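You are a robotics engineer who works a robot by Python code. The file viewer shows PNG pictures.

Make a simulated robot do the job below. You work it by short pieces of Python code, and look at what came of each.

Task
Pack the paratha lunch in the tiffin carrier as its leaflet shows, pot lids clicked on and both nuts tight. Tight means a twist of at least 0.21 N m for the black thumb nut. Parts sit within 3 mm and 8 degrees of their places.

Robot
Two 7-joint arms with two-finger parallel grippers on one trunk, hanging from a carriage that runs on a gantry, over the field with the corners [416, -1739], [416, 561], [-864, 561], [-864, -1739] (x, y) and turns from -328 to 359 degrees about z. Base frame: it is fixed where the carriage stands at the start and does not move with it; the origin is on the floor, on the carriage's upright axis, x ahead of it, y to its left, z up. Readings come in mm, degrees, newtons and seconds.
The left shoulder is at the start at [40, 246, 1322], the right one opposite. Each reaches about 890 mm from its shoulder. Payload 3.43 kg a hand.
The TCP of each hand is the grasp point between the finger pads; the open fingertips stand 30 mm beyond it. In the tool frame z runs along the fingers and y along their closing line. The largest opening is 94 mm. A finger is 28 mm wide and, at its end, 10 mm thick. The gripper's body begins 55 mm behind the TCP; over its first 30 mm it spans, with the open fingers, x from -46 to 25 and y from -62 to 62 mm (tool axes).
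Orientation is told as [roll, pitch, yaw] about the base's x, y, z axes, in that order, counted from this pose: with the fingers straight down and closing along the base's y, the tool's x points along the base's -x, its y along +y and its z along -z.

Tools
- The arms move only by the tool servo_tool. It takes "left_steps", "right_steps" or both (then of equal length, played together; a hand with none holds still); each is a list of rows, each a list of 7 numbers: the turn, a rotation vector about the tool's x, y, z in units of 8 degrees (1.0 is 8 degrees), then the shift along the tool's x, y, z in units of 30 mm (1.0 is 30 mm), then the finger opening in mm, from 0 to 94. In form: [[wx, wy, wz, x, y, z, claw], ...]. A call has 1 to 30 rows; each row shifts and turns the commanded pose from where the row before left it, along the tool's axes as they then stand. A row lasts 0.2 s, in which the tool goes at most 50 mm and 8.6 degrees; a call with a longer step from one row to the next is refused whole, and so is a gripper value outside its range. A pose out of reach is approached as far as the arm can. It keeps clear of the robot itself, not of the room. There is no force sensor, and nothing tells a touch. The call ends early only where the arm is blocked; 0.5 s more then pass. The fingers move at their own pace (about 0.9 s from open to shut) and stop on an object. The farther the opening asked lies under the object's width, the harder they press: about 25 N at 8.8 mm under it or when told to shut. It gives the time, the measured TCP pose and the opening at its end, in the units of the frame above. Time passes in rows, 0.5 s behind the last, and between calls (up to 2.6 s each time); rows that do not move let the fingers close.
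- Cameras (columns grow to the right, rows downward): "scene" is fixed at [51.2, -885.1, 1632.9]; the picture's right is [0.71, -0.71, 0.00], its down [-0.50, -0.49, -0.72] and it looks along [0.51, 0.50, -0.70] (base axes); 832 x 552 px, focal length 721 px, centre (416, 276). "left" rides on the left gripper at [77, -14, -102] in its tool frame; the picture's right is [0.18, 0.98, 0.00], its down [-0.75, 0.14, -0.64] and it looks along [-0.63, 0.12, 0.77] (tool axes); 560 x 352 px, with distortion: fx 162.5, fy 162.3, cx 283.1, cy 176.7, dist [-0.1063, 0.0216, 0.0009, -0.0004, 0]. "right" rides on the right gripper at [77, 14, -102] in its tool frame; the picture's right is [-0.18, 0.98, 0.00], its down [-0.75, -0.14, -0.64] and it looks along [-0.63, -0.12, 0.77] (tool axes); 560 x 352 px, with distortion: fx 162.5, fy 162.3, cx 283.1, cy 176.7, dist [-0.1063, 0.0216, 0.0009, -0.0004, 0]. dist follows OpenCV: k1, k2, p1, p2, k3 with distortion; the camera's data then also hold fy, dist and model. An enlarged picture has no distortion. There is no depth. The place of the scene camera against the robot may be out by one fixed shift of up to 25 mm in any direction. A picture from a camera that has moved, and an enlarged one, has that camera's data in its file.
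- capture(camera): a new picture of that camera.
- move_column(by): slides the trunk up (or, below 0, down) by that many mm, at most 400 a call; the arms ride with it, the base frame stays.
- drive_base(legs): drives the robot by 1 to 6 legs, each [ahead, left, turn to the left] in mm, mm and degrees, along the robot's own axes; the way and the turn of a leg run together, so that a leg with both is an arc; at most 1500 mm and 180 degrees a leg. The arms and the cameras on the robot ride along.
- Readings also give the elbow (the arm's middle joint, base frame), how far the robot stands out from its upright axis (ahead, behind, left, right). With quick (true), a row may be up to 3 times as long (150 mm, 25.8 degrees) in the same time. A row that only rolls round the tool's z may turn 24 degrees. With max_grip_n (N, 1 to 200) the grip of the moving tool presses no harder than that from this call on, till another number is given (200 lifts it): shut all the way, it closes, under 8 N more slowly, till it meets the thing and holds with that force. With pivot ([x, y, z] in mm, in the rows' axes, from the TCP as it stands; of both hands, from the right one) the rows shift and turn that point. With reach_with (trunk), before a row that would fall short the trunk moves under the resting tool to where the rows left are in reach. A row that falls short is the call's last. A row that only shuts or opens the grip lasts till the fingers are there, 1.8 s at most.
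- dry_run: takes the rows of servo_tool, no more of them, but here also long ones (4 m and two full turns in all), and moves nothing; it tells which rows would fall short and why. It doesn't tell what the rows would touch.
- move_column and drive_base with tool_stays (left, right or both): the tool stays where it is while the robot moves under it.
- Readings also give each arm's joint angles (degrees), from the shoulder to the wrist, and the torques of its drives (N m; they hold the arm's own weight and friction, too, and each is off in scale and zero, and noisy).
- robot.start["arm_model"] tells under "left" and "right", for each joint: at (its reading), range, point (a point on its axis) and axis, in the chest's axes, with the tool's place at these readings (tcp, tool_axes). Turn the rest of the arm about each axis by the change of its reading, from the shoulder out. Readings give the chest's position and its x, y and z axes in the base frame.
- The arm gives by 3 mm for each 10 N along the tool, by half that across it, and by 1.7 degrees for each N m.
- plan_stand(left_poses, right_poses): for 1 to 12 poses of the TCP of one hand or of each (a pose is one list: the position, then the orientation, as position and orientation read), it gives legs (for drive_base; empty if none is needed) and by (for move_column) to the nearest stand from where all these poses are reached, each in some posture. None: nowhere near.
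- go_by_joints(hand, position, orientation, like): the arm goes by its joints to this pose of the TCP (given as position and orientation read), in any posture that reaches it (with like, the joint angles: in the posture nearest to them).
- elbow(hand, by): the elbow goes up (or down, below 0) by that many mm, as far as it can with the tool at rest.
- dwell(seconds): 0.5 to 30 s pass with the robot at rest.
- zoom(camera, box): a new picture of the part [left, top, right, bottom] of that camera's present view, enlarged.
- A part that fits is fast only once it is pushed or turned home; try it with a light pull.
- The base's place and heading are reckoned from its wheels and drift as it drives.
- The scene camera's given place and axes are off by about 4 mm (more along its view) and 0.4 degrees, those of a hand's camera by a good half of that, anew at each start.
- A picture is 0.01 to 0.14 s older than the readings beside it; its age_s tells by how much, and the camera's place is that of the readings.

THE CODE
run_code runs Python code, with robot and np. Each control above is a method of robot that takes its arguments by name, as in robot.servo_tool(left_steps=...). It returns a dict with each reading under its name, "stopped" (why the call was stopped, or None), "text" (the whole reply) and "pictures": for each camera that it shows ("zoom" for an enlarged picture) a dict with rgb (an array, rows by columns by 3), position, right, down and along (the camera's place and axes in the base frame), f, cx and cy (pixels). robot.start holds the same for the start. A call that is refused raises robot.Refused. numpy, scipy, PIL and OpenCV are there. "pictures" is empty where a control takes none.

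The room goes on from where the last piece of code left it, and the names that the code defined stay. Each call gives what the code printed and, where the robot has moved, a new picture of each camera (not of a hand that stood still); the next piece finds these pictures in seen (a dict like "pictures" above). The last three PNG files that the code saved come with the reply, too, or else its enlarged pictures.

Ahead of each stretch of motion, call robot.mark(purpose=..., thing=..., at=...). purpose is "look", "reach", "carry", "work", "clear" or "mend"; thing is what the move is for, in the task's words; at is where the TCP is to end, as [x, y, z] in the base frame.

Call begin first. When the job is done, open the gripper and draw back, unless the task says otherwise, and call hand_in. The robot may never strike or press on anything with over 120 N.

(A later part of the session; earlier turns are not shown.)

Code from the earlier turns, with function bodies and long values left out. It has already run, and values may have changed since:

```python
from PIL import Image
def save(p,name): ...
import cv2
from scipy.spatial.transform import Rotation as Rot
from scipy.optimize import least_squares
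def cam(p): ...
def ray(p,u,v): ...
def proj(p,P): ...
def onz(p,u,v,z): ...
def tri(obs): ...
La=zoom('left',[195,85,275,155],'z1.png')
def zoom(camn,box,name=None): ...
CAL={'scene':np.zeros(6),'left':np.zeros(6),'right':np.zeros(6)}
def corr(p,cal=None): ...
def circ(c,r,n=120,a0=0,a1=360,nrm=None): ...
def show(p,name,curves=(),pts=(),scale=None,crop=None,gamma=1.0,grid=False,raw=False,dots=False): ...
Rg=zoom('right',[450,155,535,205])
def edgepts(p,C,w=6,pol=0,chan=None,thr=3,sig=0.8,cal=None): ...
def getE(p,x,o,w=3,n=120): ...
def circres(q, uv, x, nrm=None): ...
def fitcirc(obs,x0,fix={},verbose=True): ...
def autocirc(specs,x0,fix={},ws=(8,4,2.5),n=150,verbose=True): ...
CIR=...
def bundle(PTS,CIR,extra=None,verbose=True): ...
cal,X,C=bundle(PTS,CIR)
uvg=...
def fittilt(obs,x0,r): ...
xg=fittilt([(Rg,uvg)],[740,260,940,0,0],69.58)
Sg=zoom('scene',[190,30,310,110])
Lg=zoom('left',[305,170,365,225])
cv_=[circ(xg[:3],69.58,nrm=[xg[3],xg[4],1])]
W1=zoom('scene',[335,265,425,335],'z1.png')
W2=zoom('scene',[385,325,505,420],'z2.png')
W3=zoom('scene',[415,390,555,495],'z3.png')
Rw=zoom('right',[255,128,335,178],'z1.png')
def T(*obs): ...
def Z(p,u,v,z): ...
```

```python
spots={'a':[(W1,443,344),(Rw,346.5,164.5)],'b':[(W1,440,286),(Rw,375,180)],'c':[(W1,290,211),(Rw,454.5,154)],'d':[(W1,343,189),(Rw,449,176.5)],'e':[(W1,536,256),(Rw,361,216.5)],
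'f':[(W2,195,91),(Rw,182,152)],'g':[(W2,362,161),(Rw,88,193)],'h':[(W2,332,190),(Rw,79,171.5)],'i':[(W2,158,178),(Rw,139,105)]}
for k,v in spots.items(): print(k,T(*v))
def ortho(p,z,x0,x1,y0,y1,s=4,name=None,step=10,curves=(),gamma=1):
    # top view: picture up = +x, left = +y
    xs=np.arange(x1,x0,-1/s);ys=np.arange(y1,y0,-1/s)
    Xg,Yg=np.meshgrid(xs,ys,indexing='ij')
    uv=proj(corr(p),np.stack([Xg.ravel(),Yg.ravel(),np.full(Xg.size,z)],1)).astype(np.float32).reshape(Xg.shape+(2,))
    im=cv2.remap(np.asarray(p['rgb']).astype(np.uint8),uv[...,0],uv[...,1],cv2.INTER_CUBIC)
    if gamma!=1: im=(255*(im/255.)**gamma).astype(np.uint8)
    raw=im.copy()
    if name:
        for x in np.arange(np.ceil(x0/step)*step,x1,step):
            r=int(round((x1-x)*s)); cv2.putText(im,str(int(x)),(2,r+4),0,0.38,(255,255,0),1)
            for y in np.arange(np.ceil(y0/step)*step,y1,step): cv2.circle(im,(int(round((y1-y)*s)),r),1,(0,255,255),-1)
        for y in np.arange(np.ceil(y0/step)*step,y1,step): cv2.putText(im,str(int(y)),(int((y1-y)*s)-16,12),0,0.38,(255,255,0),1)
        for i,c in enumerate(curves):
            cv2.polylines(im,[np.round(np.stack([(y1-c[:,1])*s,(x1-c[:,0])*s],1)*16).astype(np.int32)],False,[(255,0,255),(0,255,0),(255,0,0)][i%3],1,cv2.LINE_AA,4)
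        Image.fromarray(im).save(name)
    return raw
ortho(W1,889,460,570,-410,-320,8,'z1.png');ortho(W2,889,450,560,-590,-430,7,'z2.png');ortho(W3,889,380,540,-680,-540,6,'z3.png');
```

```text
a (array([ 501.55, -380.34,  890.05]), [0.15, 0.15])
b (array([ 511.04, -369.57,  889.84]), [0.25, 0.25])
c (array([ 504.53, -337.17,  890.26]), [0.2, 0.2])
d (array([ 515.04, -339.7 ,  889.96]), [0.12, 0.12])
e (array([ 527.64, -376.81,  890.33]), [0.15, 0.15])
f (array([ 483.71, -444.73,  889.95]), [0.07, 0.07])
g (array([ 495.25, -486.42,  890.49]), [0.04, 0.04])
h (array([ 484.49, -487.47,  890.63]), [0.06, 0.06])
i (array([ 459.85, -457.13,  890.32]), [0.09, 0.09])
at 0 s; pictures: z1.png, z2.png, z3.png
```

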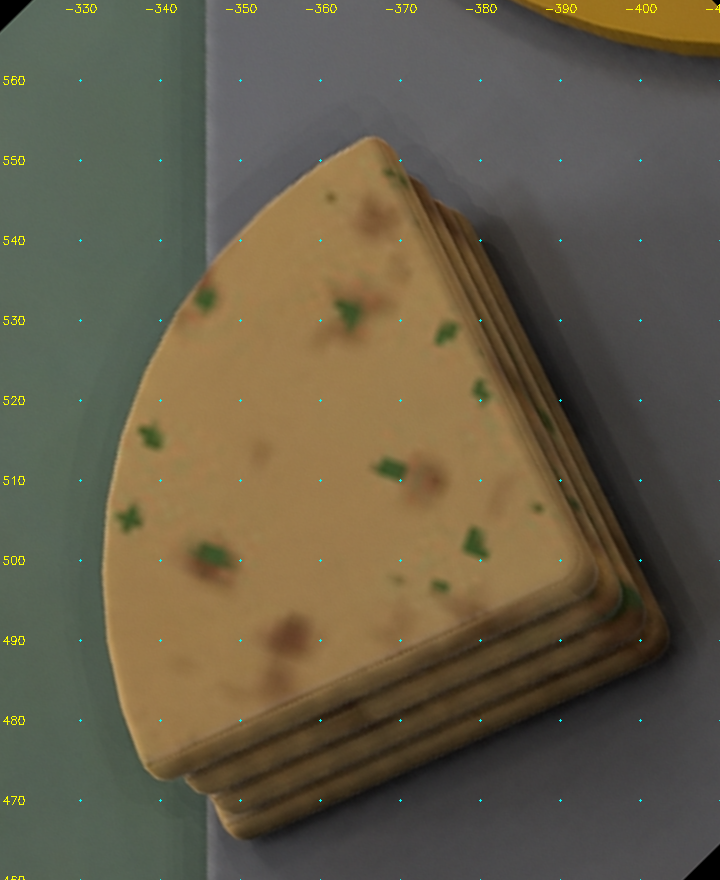

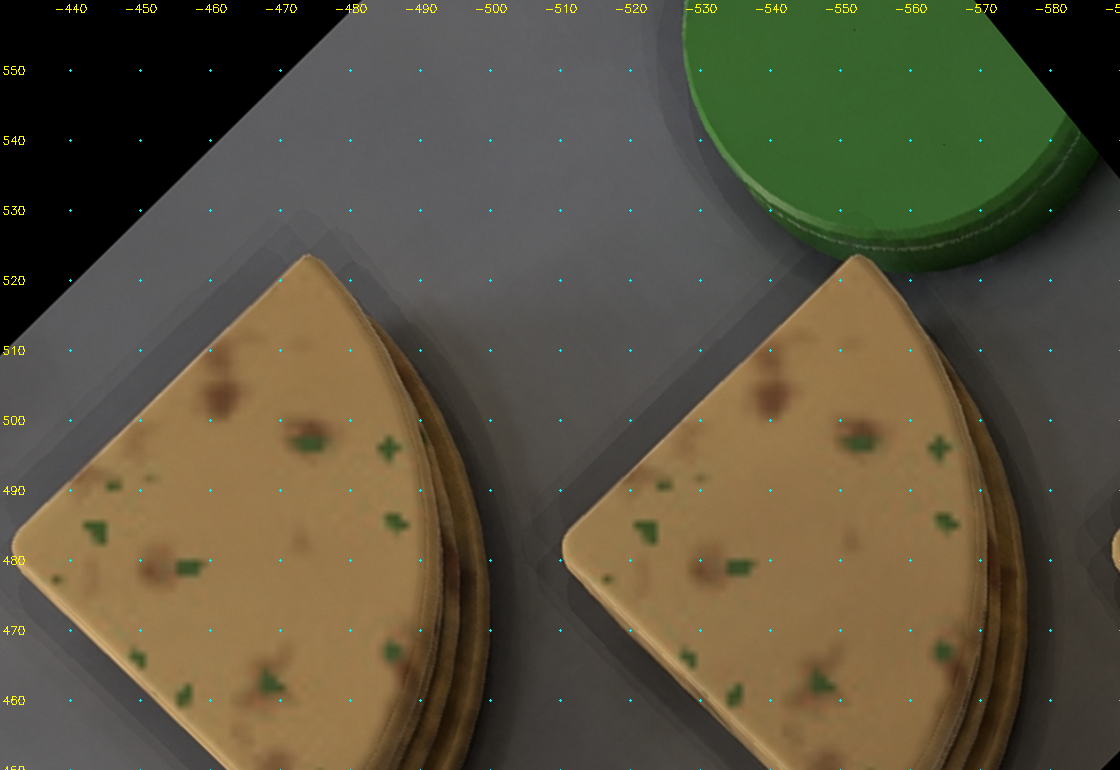

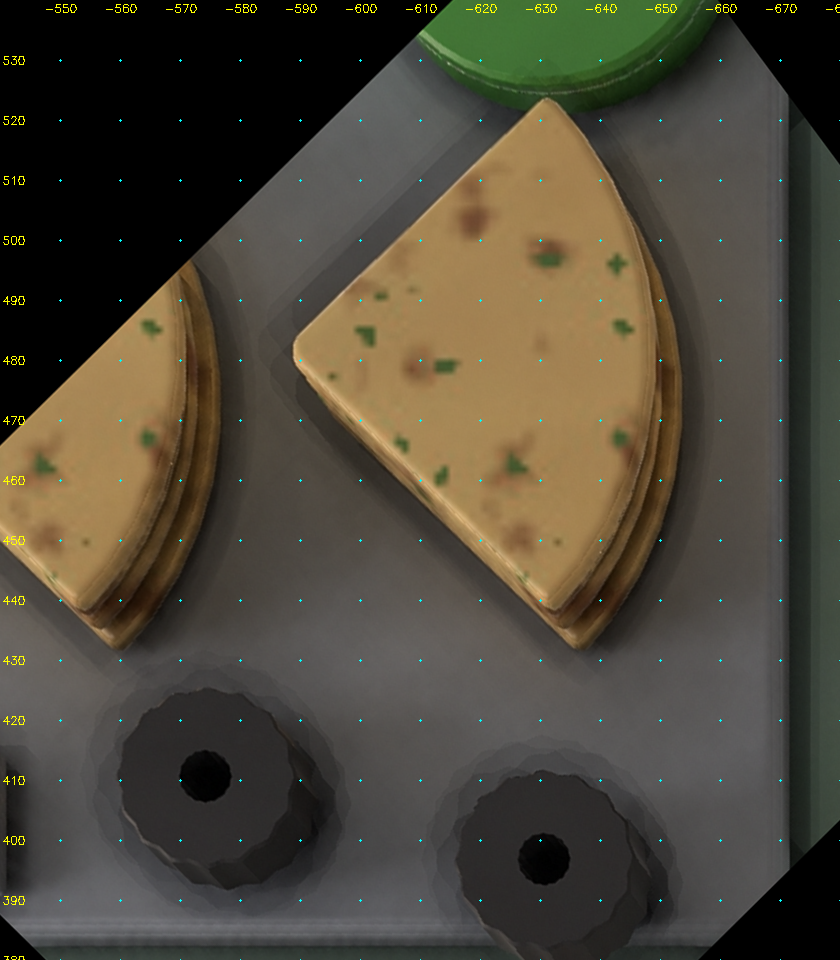

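```python
P3=zoom('scene',[418,40,468,88],'z1.png');P4=zoom('scene',[455,58,510,108],'z2.png');P5=zoom('scene',[495,74,550,128],'z3.png')
print(P3['f'])
```

```text
8294.8
at 0 s; pictures: z1.png, z2.png, z3.png
```

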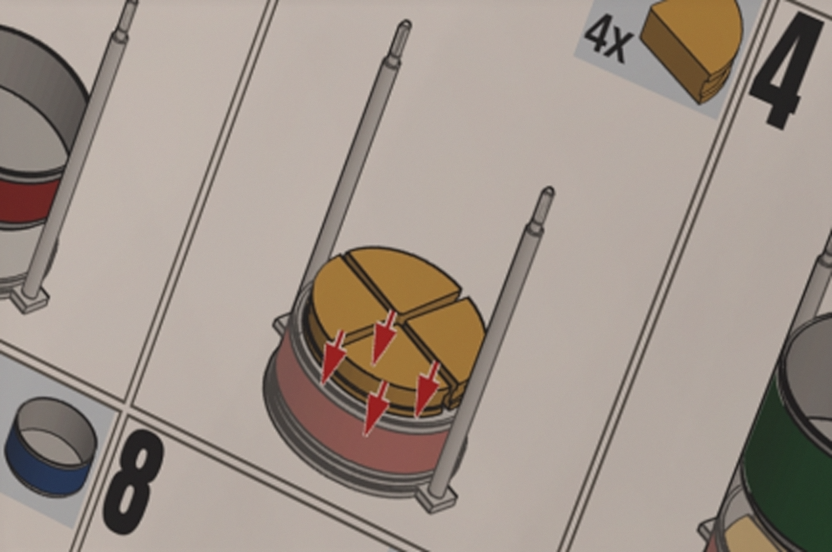

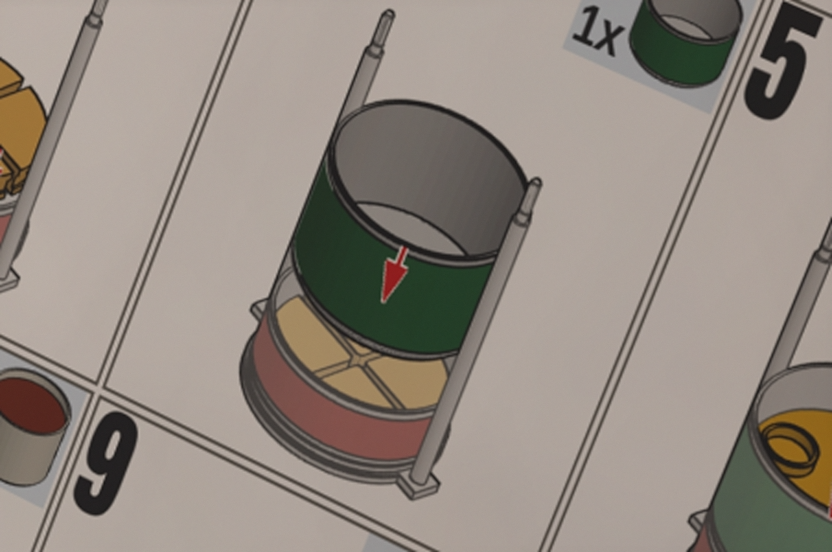

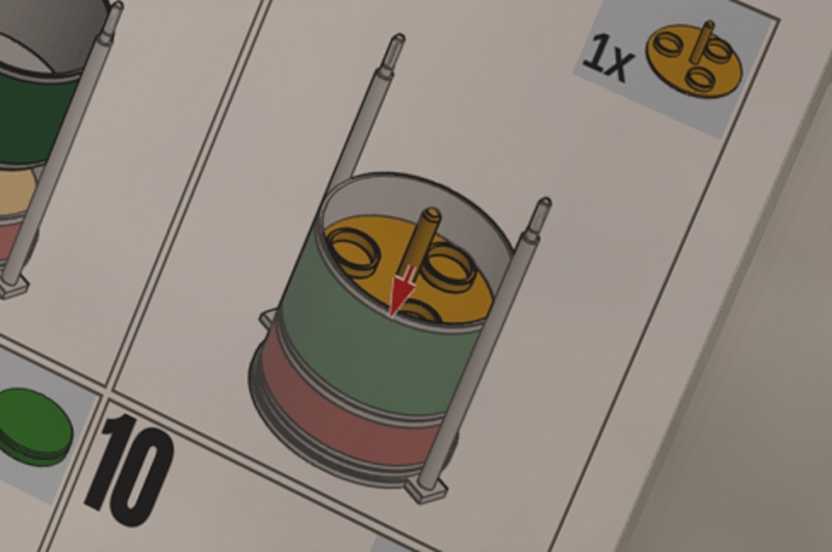

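```python
LF=zoom('scene',[320,0,590,245])
q=corr(LF)
def plane_n(a,b): return np.cross(ray(q,*a)[1],ray(q,*b)[1])
h=np.cross(plane_n((647,171),(373,55)),plane_n((122,309),(491,536)));h/=np.linalg.norm(h)
v=np.cross(plane_n((122,309),(187,98)),plane_n((491,536),(647,171)));v/=np.linalg.norm(v)
if h[1]>0:h=-h
if v[2]>0:v=-v
print(h,v,h@v)
v=v-h*(h@v);v/=np.linalg.norm(v);nL=np.cross(h,v)
O=Z(LF,500,549,864);print(O,Z(LF,110,316,864))
def onL(p,u,vv):
    o,d=ray(corr(p),u,vv);P=o+d*((O-o)@nL)/(d@nL);return np.array([(P-O)@h,(P-O)@v])
def rect(p,name,s=12,box=None):
    c=np.array([onL(p,*a) for a in[(0,0),(832,0),(0,552),(832,552)]]);cen=onL(p,416,276)
    if box is None: box=(cen[0]-40,cen[1]-40,cen[0]+40,cen[1]+40)
    a=np.arange(box[0],box[2],1/s);b=np.arange(box[1],box[3],1/s);A,B=np.meshgrid(a,b)
    uv=proj(corr(p),O+A.ravel()[:,None]*h+B.ravel()[:,None]*v).astype(np.float32).reshape(A.shape+(2,))
    im=cv2.remap(np.asarray(p['rgb']).astype(np.uint8),uv[...,0],uv[...,1],cv2.INTER_CUBIC)
    Image.fromarray(im).save(name);return im
I3=rect(P3,'z1.png',10);I4=rect(P4,'z2.png',10);I5=rect(P5,'z3.png',10)
```

```text
[-0.03 -1.    0.03] [-0.47  0.01 -0.88] -0.023998653945971105
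[ 732.03 -383.08  864.  ] [725.35  32.23 864.  ]
at 0 s; pictures: z1.png, z2.png, z3.png
```

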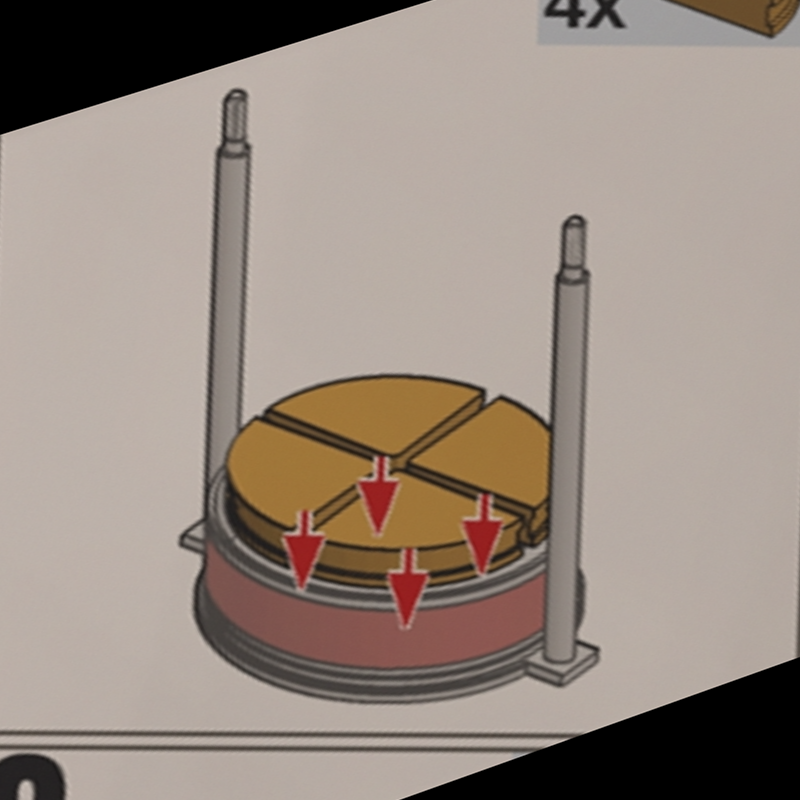

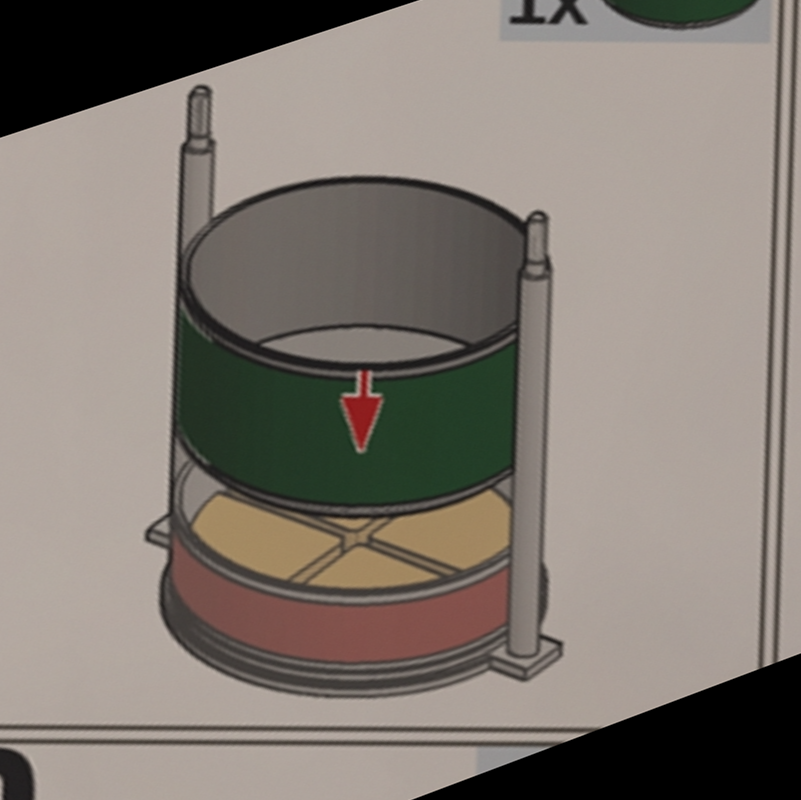

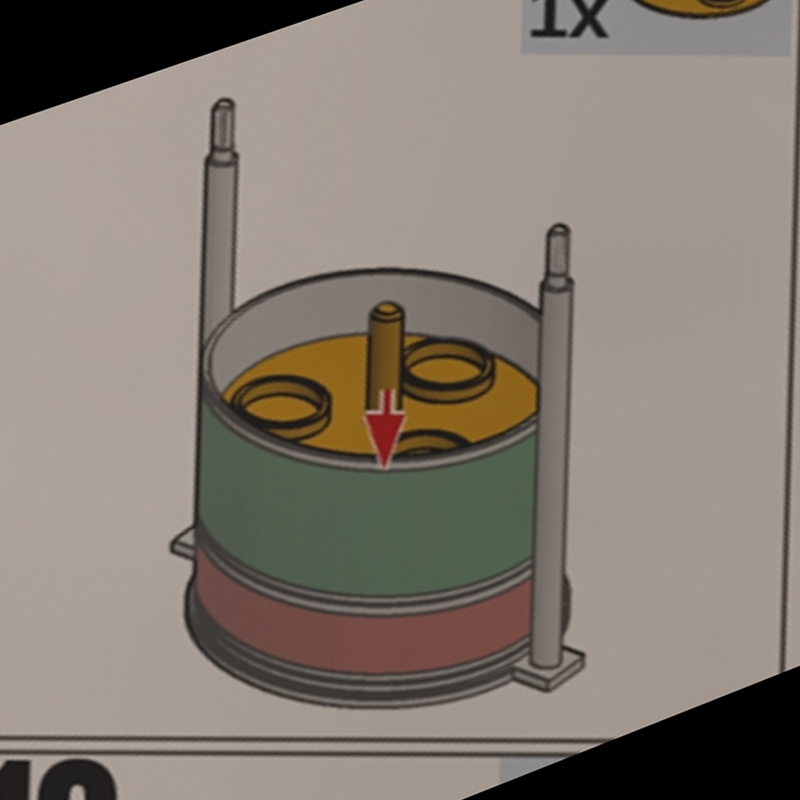

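```python
P6=zoom('scene',[333,55,385,106]);P8=zoom('scene',[398,90,452,142]);P9=zoom('scene',[433,106,490,161]);P10=zoom('scene',[472,124,530,180])
I8=rect(P8,'z1.png',10);I9=rect(P9,'z2.png',10);I10=rect(P10,'z3.png',10)
```

```text
at 0 s; pictures: z1.png, z2.png, z3.png
```

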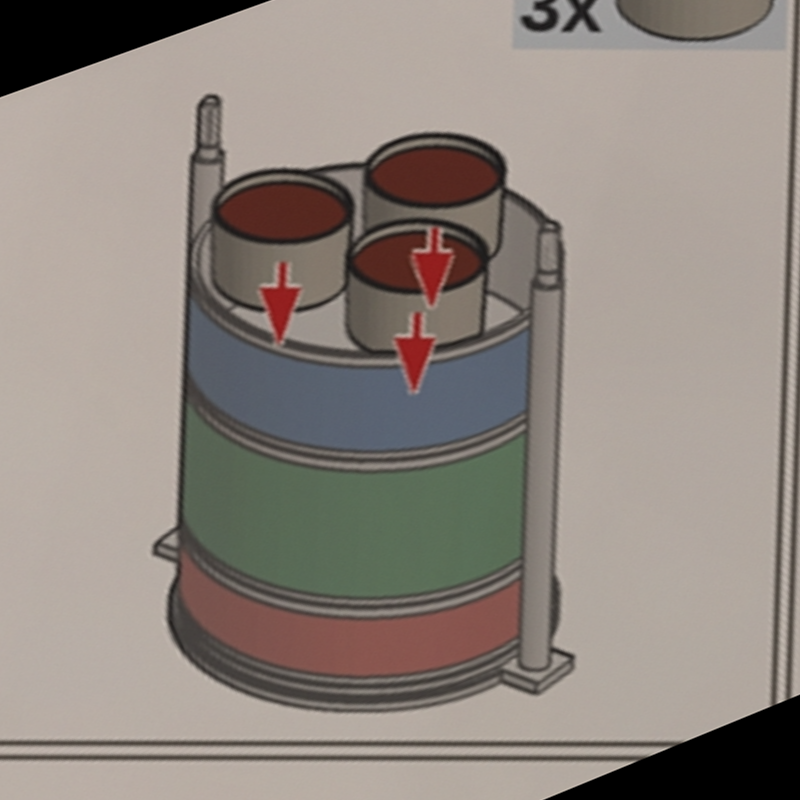

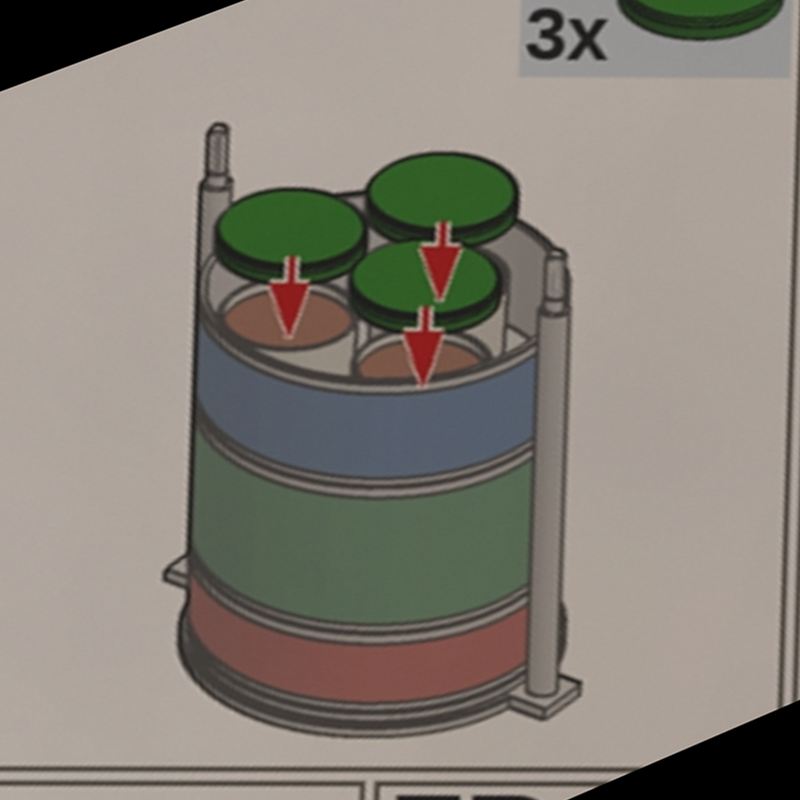

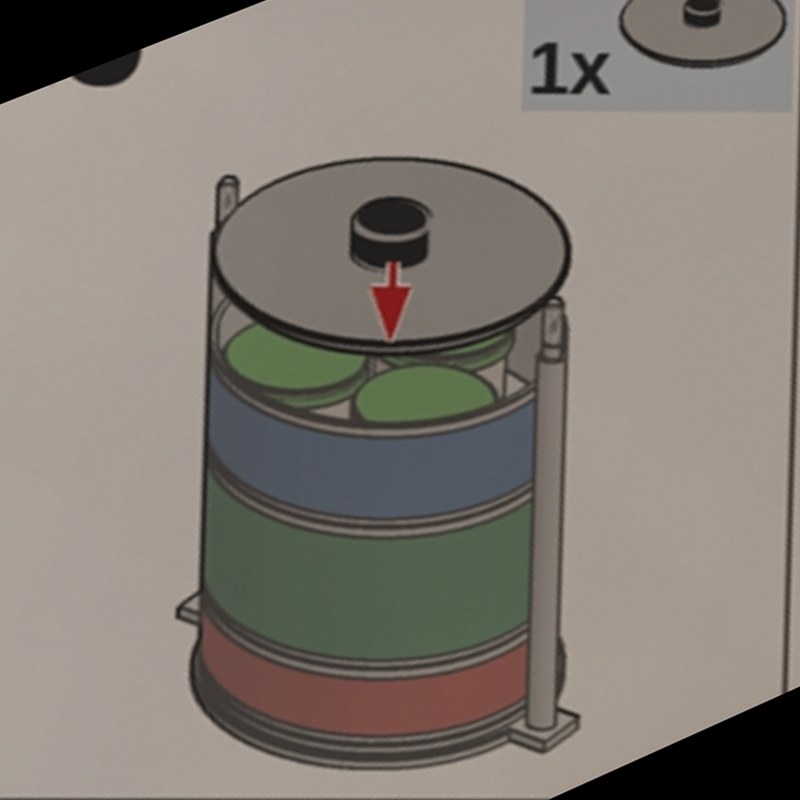

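```python
G1=zoom('scene',[120,60,400,280]);G2=zoom('scene',[205,150,345,275])
def Rtool(rpy): 
    return Rot.from_euler('xyz',rpy,degrees=True).as_matrix()@np.diag([-1.,1,-1])
def box(c0,c1):
    (x0,y0,z0),(x1,y1,z1)=c0,c1
    return np.array([(x0,y0,z0),(x1,y0,z0),(x1,y1,z0),(x0,y1,z0),(x0,y0,z0),(x0,y0,z1),(x1,y0,z1),(x1,y0,z0),(x1,y0,z1),(x1,y1,z1),(x1,y1,z0),(x1,y1,z1),(x0,y1,z1),(x0,y1,z0),(x0,y1,z1),(x0,y0,z1)],float)
p0=np.array([337.2,-412.6,1176.4]);R0=Rtool([0,0,0])
W=lambda A:p0+A@R0.T
cv_=[W(box((-14,47,0),(14,57,30))),W(box((-14,-57,0),(14,-47,30))),W(box((-46,-62,-85),(25,62,-55))),W(box((67,4,-112),(87,24,-92)))]
show(G1,'z1.png',cv_,gamma=0.6);show(G2,'z2.png',cv_,gamma=0.6)
```

```text
at 0 s; pictures: z1.png, z2.png
```

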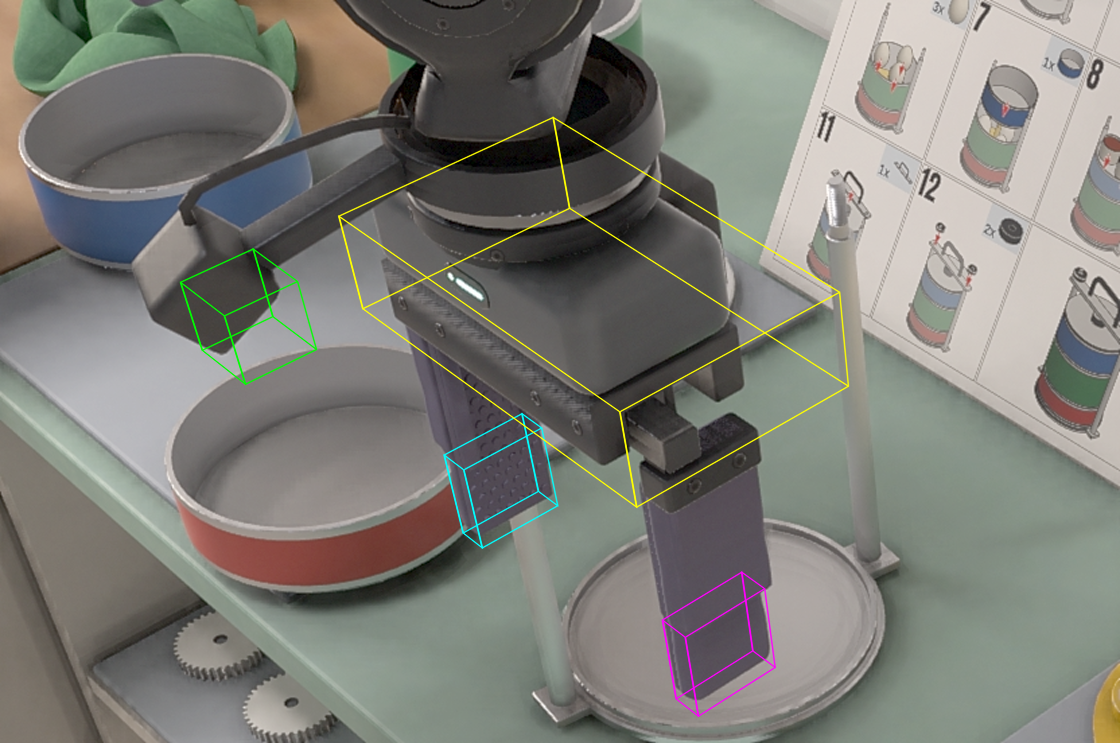

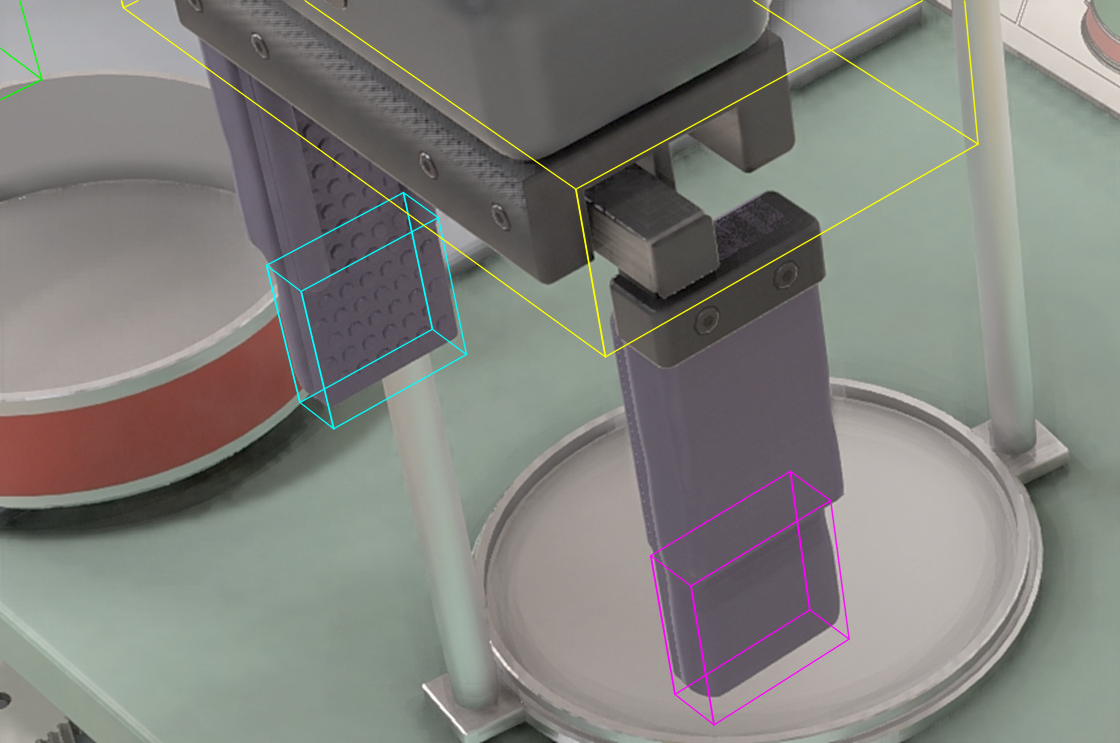

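```python
FR1=zoom('right',[185,140,265,220]);FR2=zoom('right',[325,120,415,205])
def toolpose_from_cam(p):
    # TCP pose implied by the picture's camera data and the nominal mount
    s=1 if p['cam']=='right' else -1
    M=np.array([p['right'],p['down'],p['along']],float).T;U,_,Vt=np.linalg.svd(M);M=U@Vt
    Mt=MOUNT[p['cam']];R=M@Mt.T
    return np.asarray(p['position'])-R@np.array([77,14*s,-102.]),R
def mk(r,d,a):
    M=np.array([r,d,a],float).T;U,_,Vt=np.linalg.svd(M);return U@Vt
# mounts: azimuth 10.6 deg, tilt 40 deg
def mount(s):
    az=np.radians(10.55);t=np.radians(39.97)
    a=np.array([-np.sin(t)*np.cos(az),-s*np.sin(t)*np.sin(az),np.cos(t)]);r=np.array([-s*np.sin(az),np.cos(az),0]);return np.array([r,np.cross(a,r),a]).T
MOUNT={'right':mount(1),'left':mount(-1)}
print(MOUNT['right'].T,MOUNT['left'].T)
for p in(FR1,La):
    pp,RR=toolpose_from_cam(p);print(pp,Rot.from_matrix(RR@np.diag([-1.,1,-1])).as_euler('xyz',degrees=True))
def fingers(pp,RR,w): return [pp+box((-14,s*w/2,0),(14,s*(w/2+10),30))@RR.T for s in(1,-1)]
pp,RR=toolpose_from_cam(FR1)
show(FR1,'z1.png',fingers(pp,RR,94),gamma=0.6,raw=True);show(FR2,'z2.png',fingers(pp,RR,94),gamma=0.6,raw=True)
FL1=zoom('left',[165,120,255,205]);FL2=zoom('left',[320,140,400,220]);pp,RR=toolpose_from_cam(FL1)
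show(FL2,'z3.png',fingers(pp,RR,94),gamma=0.6,raw=True)
```

```text
[[-0.18  0.98  0.  ]
 [-0.75 -0.14 -0.64]
 [-0.63 -0.12  0.77]] [[ 0.18  0.98  0.  ]
 [-0.75  0.14 -0.64]
 [-0.63  0.12  0.77]]
[ 337.69 -412.75 1175.55] [ 0.09 -0.05 -0.01]
[ 387.66  -50.16 1234.66] [-0.07  0.02  0.04]
at 0 s; pictures: z1.png, z2.png, z3.png
```

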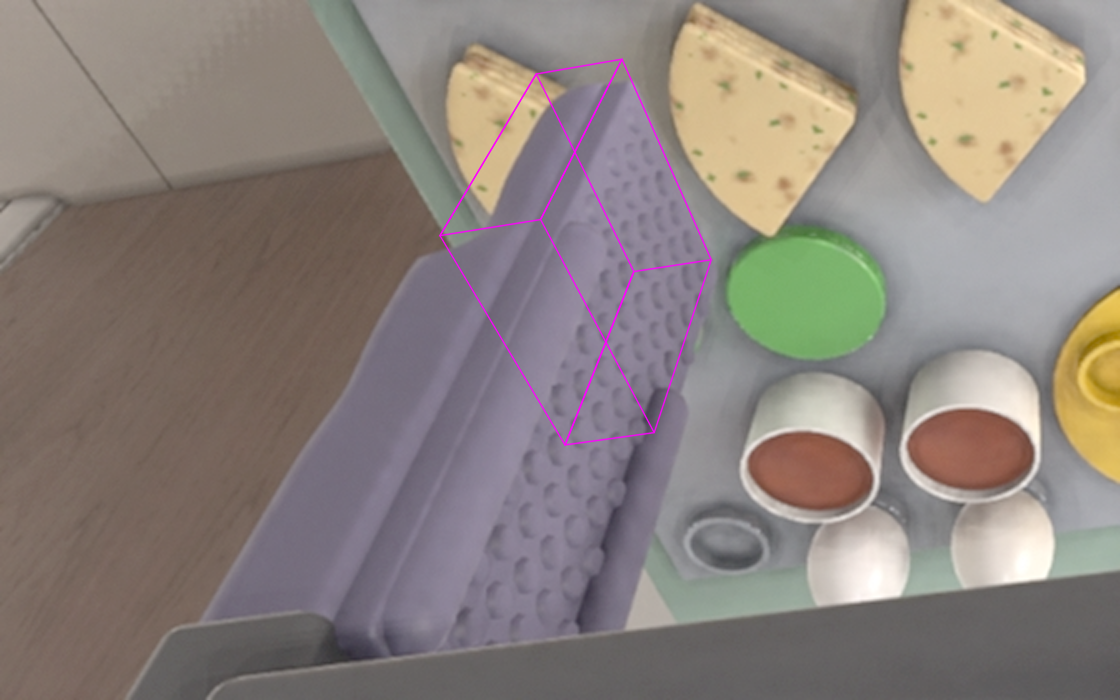

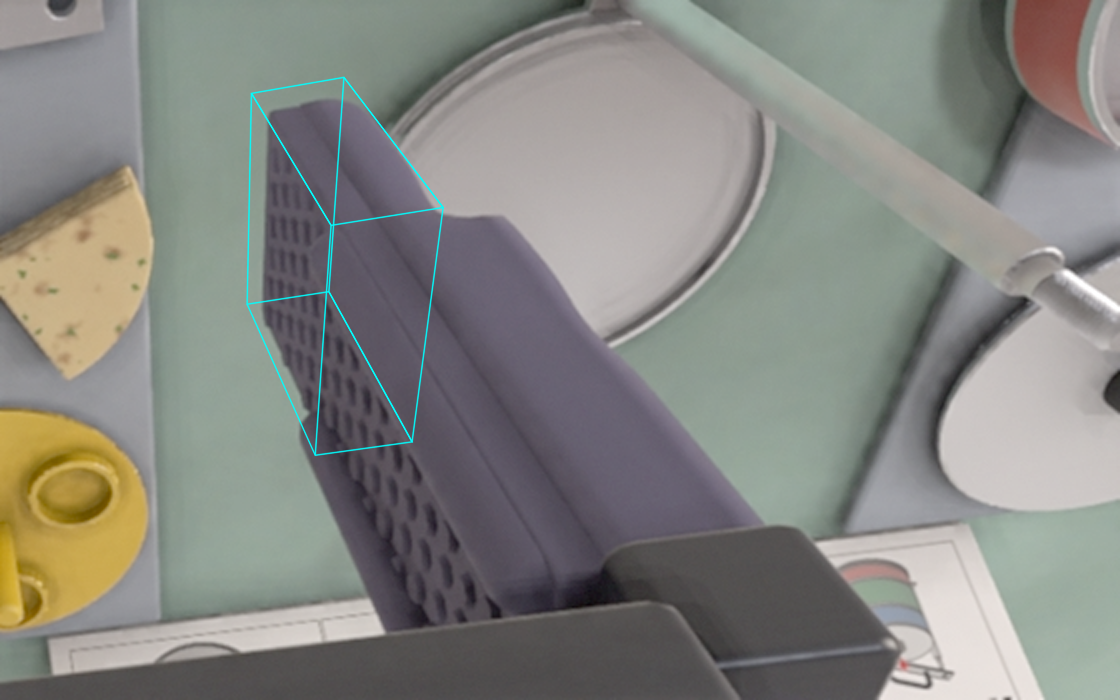

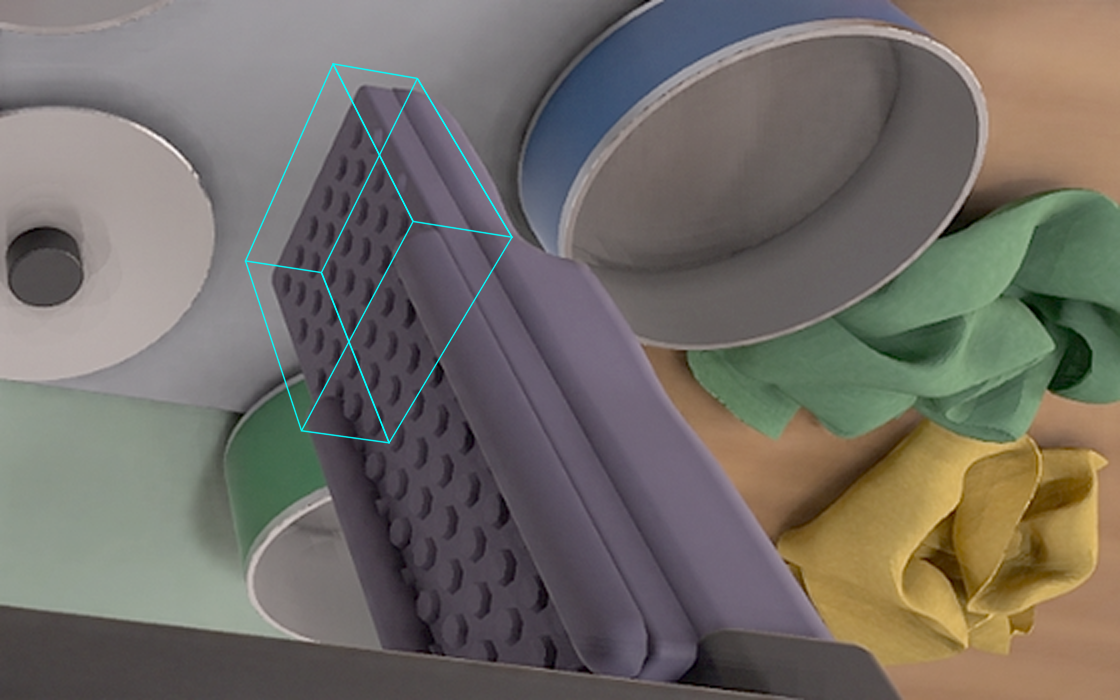

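```python
redc=lambda im: im[...,1]+im[...,2]   # white rim against red sauce
grn=lambda im: im[...,1]-0.5*(im[...,0]+im[...,2])
yel=lambda im: 0.5*(im[...,0]+im[...,1])-im[...,2]
Sp=zoom('scene',[480,255,600,360]);Sp3=zoom('scene',[575,228,690,305]);Rp=zoom('right',[235,160,300,212]);Lp=zoom('left',[95,120,160,195])
show(Sp,'z1.png',[circ([627.2,-504,907.3],27),circ([628.6,-569,907.3],27)],grid=50,scale=1.3)
show(Sp3,'z2.png',grid=50,scale=1.3);show(Lp,'z3.png',[circ([627.2,-504,907.3],27),circ([628.6,-569,907.3],27)],grid=50)
```

```text
at 0 s; pictures: z1.png, z2.png, z3.png
```

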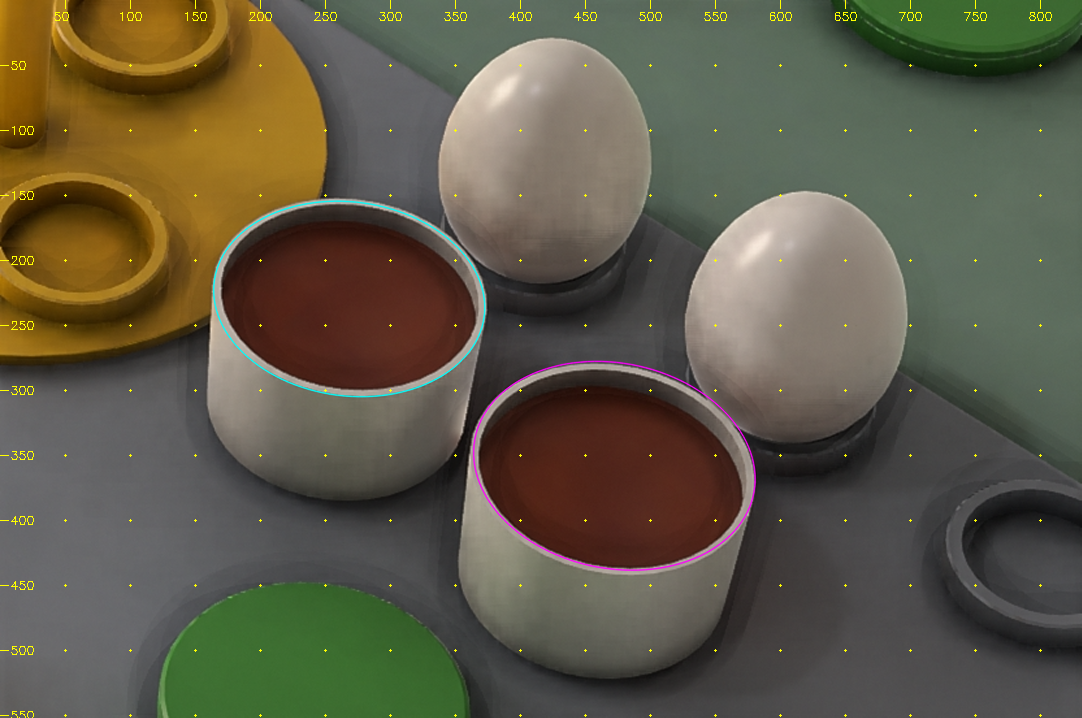

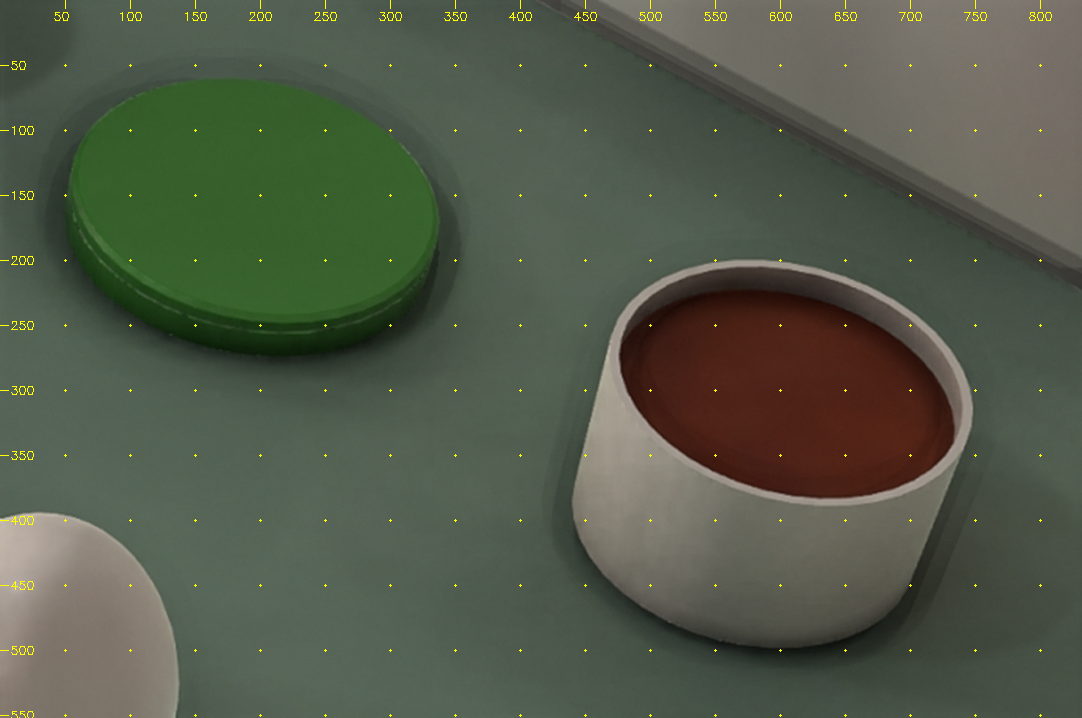

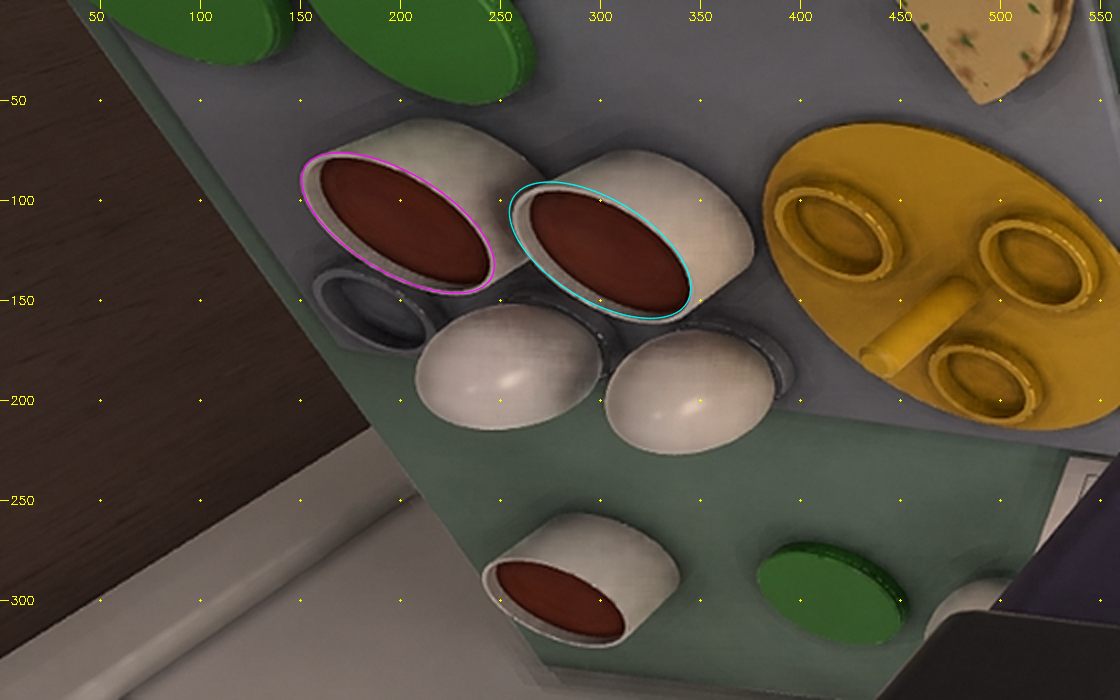

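```python
# pot rims: inner edge on the near side (sauce/white) + outer edge on the far side
def potfit(pics,x0,r=27.,wall=2.0,fixz=None):
    x=np.array(x0,float)
    for w in (6,3,2):
        E=[]
        for p in pics:
            o_=np.asarray(p['position']);az=np.degrees(np.arctan2(o_[1]-x[1],o_[0]-x[0]))
            E.append((corr(p),getE(p,np.r_[x,r-wall],dict(pol=1,rng=[(az-70,az+70)]),w)[1],r-wall))
            E.append((corr(p),getE(p,np.r_[x,r],dict(pol=-1,rng=[(az+95,az+265)]),w)[1],r))
        f=lambda y:np.concatenate([circres(q,uv,np.r_[y[:2],y[2] if fixz is None else fixz,rr]) for q,uv,rr in E if len(uv)])
        s=least_squares(f,x,loss='cauchy',f_scale=0.7);x=s.x
        if fixz is not None:x[2]=fixz
    print(x,np.median(np.abs(s.fun)),len(s.fun));return x
pot1=potfit([Sp,Lp,Rp],[627.2,-504,907.3]);pot2=potfit([Sp,Lp,Rp],[628.2,-569,907.3])
p3=T((Sp3,608,294),(Lp,277,302));print(p3)
pot3=potfit([Sp3,Lp],p3[0])
print('bottom')
fitcirc([(Sp,[(160,318),(170,342),(200,369),(265,384),(320,373),(350,345)])],[*pot1[:2],873,27],fix={0:pot1[0],1:pot1[1],3:27})
fitcirc([(Sp3,[(441,395),(460,438),(520,481),(600,498),(660,486),(695,455)])],[*pot3[:2],863,27],fix={0:pot3[0],1:pot3[1],3:27})
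l3=T((Sp3,196,152),(Lp,415,299));print(l3)
Sl=zoom('scene',[475,330,590,420]);Rl=zoom('right',[228,155,280,192]);Ll=zoom('left',[68,95,135,140])
show(Sl,'z1.png',grid=50,scale=1.3);show(Rl,'z2.png',grid=50);show(Ll,'z3.png',grid=50)
```

```text
[ 628.09 -503.5   907.19] 0.7328501630089805 259
[ 628.01 -569.09  907.32] 0.6297129276241757 251
(array([ 828.32, -613.46,  900.07]), [1.35, 1.35])
[ 827.03 -613.42  900.03] 0.4906351849127573 127
bottom
[ 628.09 -503.5   875.31   27.  ] rms 1.17
[ 827.03 -613.42  868.39   27.  ] rms 2.15
(array([ 832.55, -517.2 ,  873.39]), [0.72, 0.72])
at 0 s; pictures: z1.png, z2.png, z3.png
```

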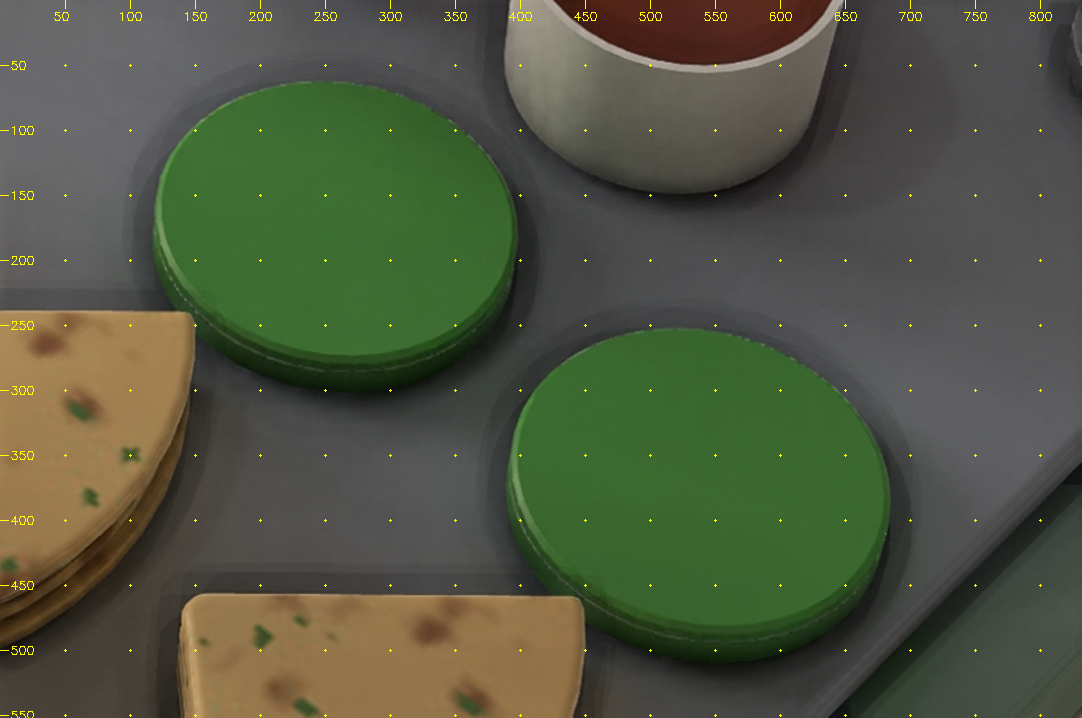

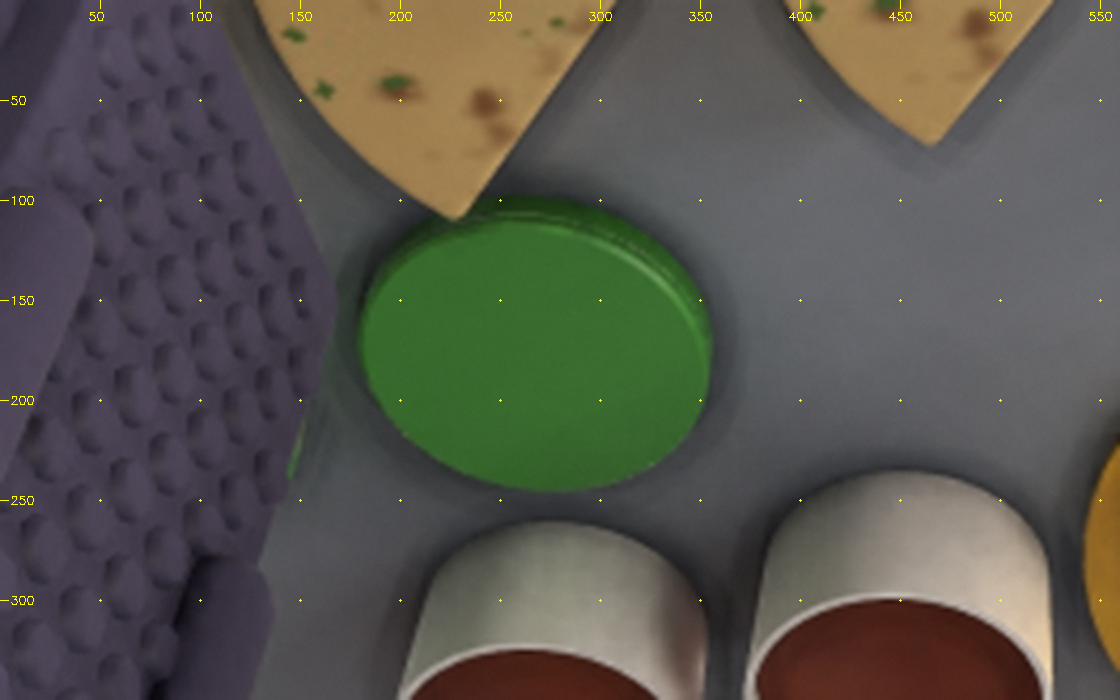

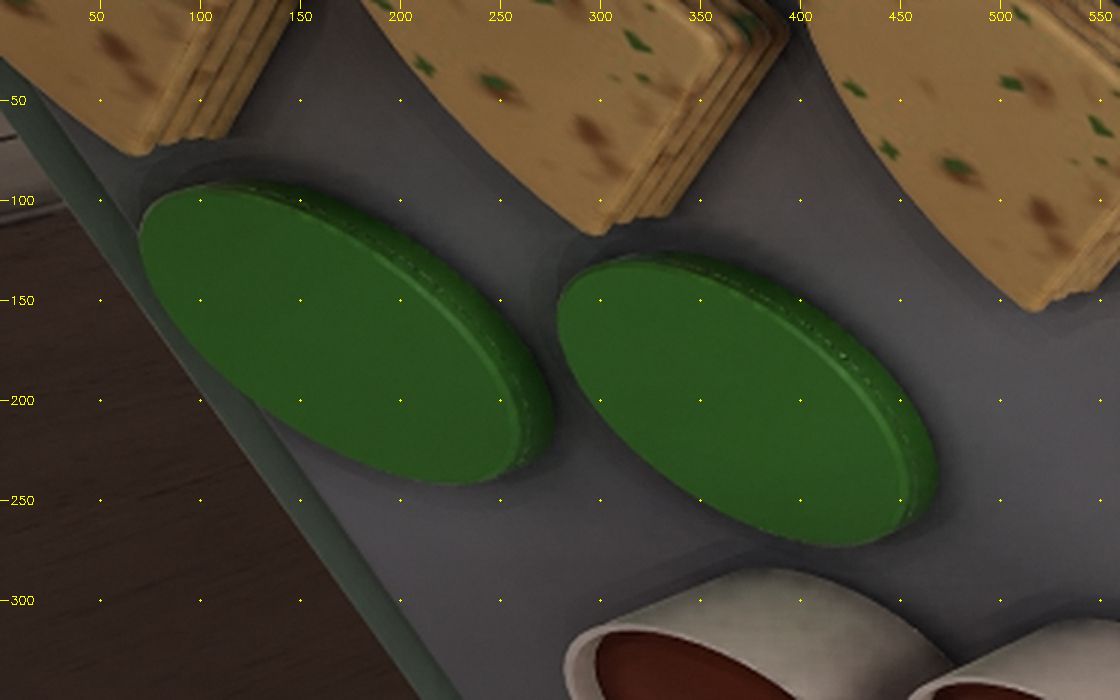

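```python
def cylfit(pics,x0,chan,pol=-1,fix={},ws=(8,4,2),cham=0.0,thr=1.5,near=True,verbose=True):
    # x = cx,cy,ztop,r,zbot ; far half uses the top edge, near half the bottom edge
    x=np.array(x0,float)
    for i,v in fix.items(): x[i]=v
    free=[i for i in range(5) if i not in fix]
    for w in ws:
        E=[]
        for p in pics:
            o_=np.asarray(p['position']);az=np.degrees(np.arctan2(o_[1]-x[1],o_[0]-x[0]))
            if near: E.append((corr(p),getE(p,[x[0],x[1],x[4],x[3]],dict(pol=pol,chan=chan,thr=thr,rng=[(az-75,az+75)]),w)[1],4))
            E.append((corr(p),getE(p,[x[0],x[1],x[2]-cham,x[3]],dict(pol=pol,chan=chan,thr=thr,rng=[(az+100,az+260)]),w)[1],2))
        def f(y):
            z=x.copy();z[free]=y
            return np.concatenate([circres(q,uv,[z[0],z[1],z[k]-(cham if k==2 else 0),z[3]]) for q,uv,k in E if len(uv)])
        s=least_squares(f,x[free],loss='cauchy',f_scale=0.7);x[free]=s.x
    if verbose: print(x,round(float(np.median(np.abs(s.fun))),2),len(s.fun))
    return x
gr2=lambda im: 100*(im[...,1]-0.5*(im[...,0]+im[...,2]))/(im.sum(2)/3+15)
lid1=cylfit([Sl,Rl,Ll],[560,-553,882,29.3,874],gr2)
lid2=cylfit([Sl,Ll],[560,-623,882,29.3,874],gr2)
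lid3=cylfit([Sp3,Lp],[832,-517,874,29.3,866],gr2,fix={3:lid1[3]})
Sr=zoom('scene',[405,232,520,315]);Rr=zoom('right',[272,160,335,205])
rack=cylfit([Sr,Rr,Lp],[640,-405,877,67,874],yel,ws=(20,10,4,2))
show(Sr,'z1.png',[circ(rack[:3],rack[3])],grid=50,scale=1.3);show(Rr,'z2.png',[circ(rack[:3],rack[3])],grid=50)
show(Sl,'z3.png',[circ(l[:3],l[3]) for l in(lid1,lid2)]+[circ([l[0],l[1],l[4]],l[3]) for l in(lid1,lid2)],scale=1.3)
```

```text
[ 560.93 -553.38  880.96   29.69  873.48] 0.54 275
[ 560.65 -625.27  884.03   29.08  875.38] 0.26 127
[ 830.28 -517.96  874.34   29.69  867.08] 0.44 174
[ 639.93 -404.18  877.08   66.93  876.76] 0.62 268
at 0 s; pictures: z1.png, z2.png, z3.png
```

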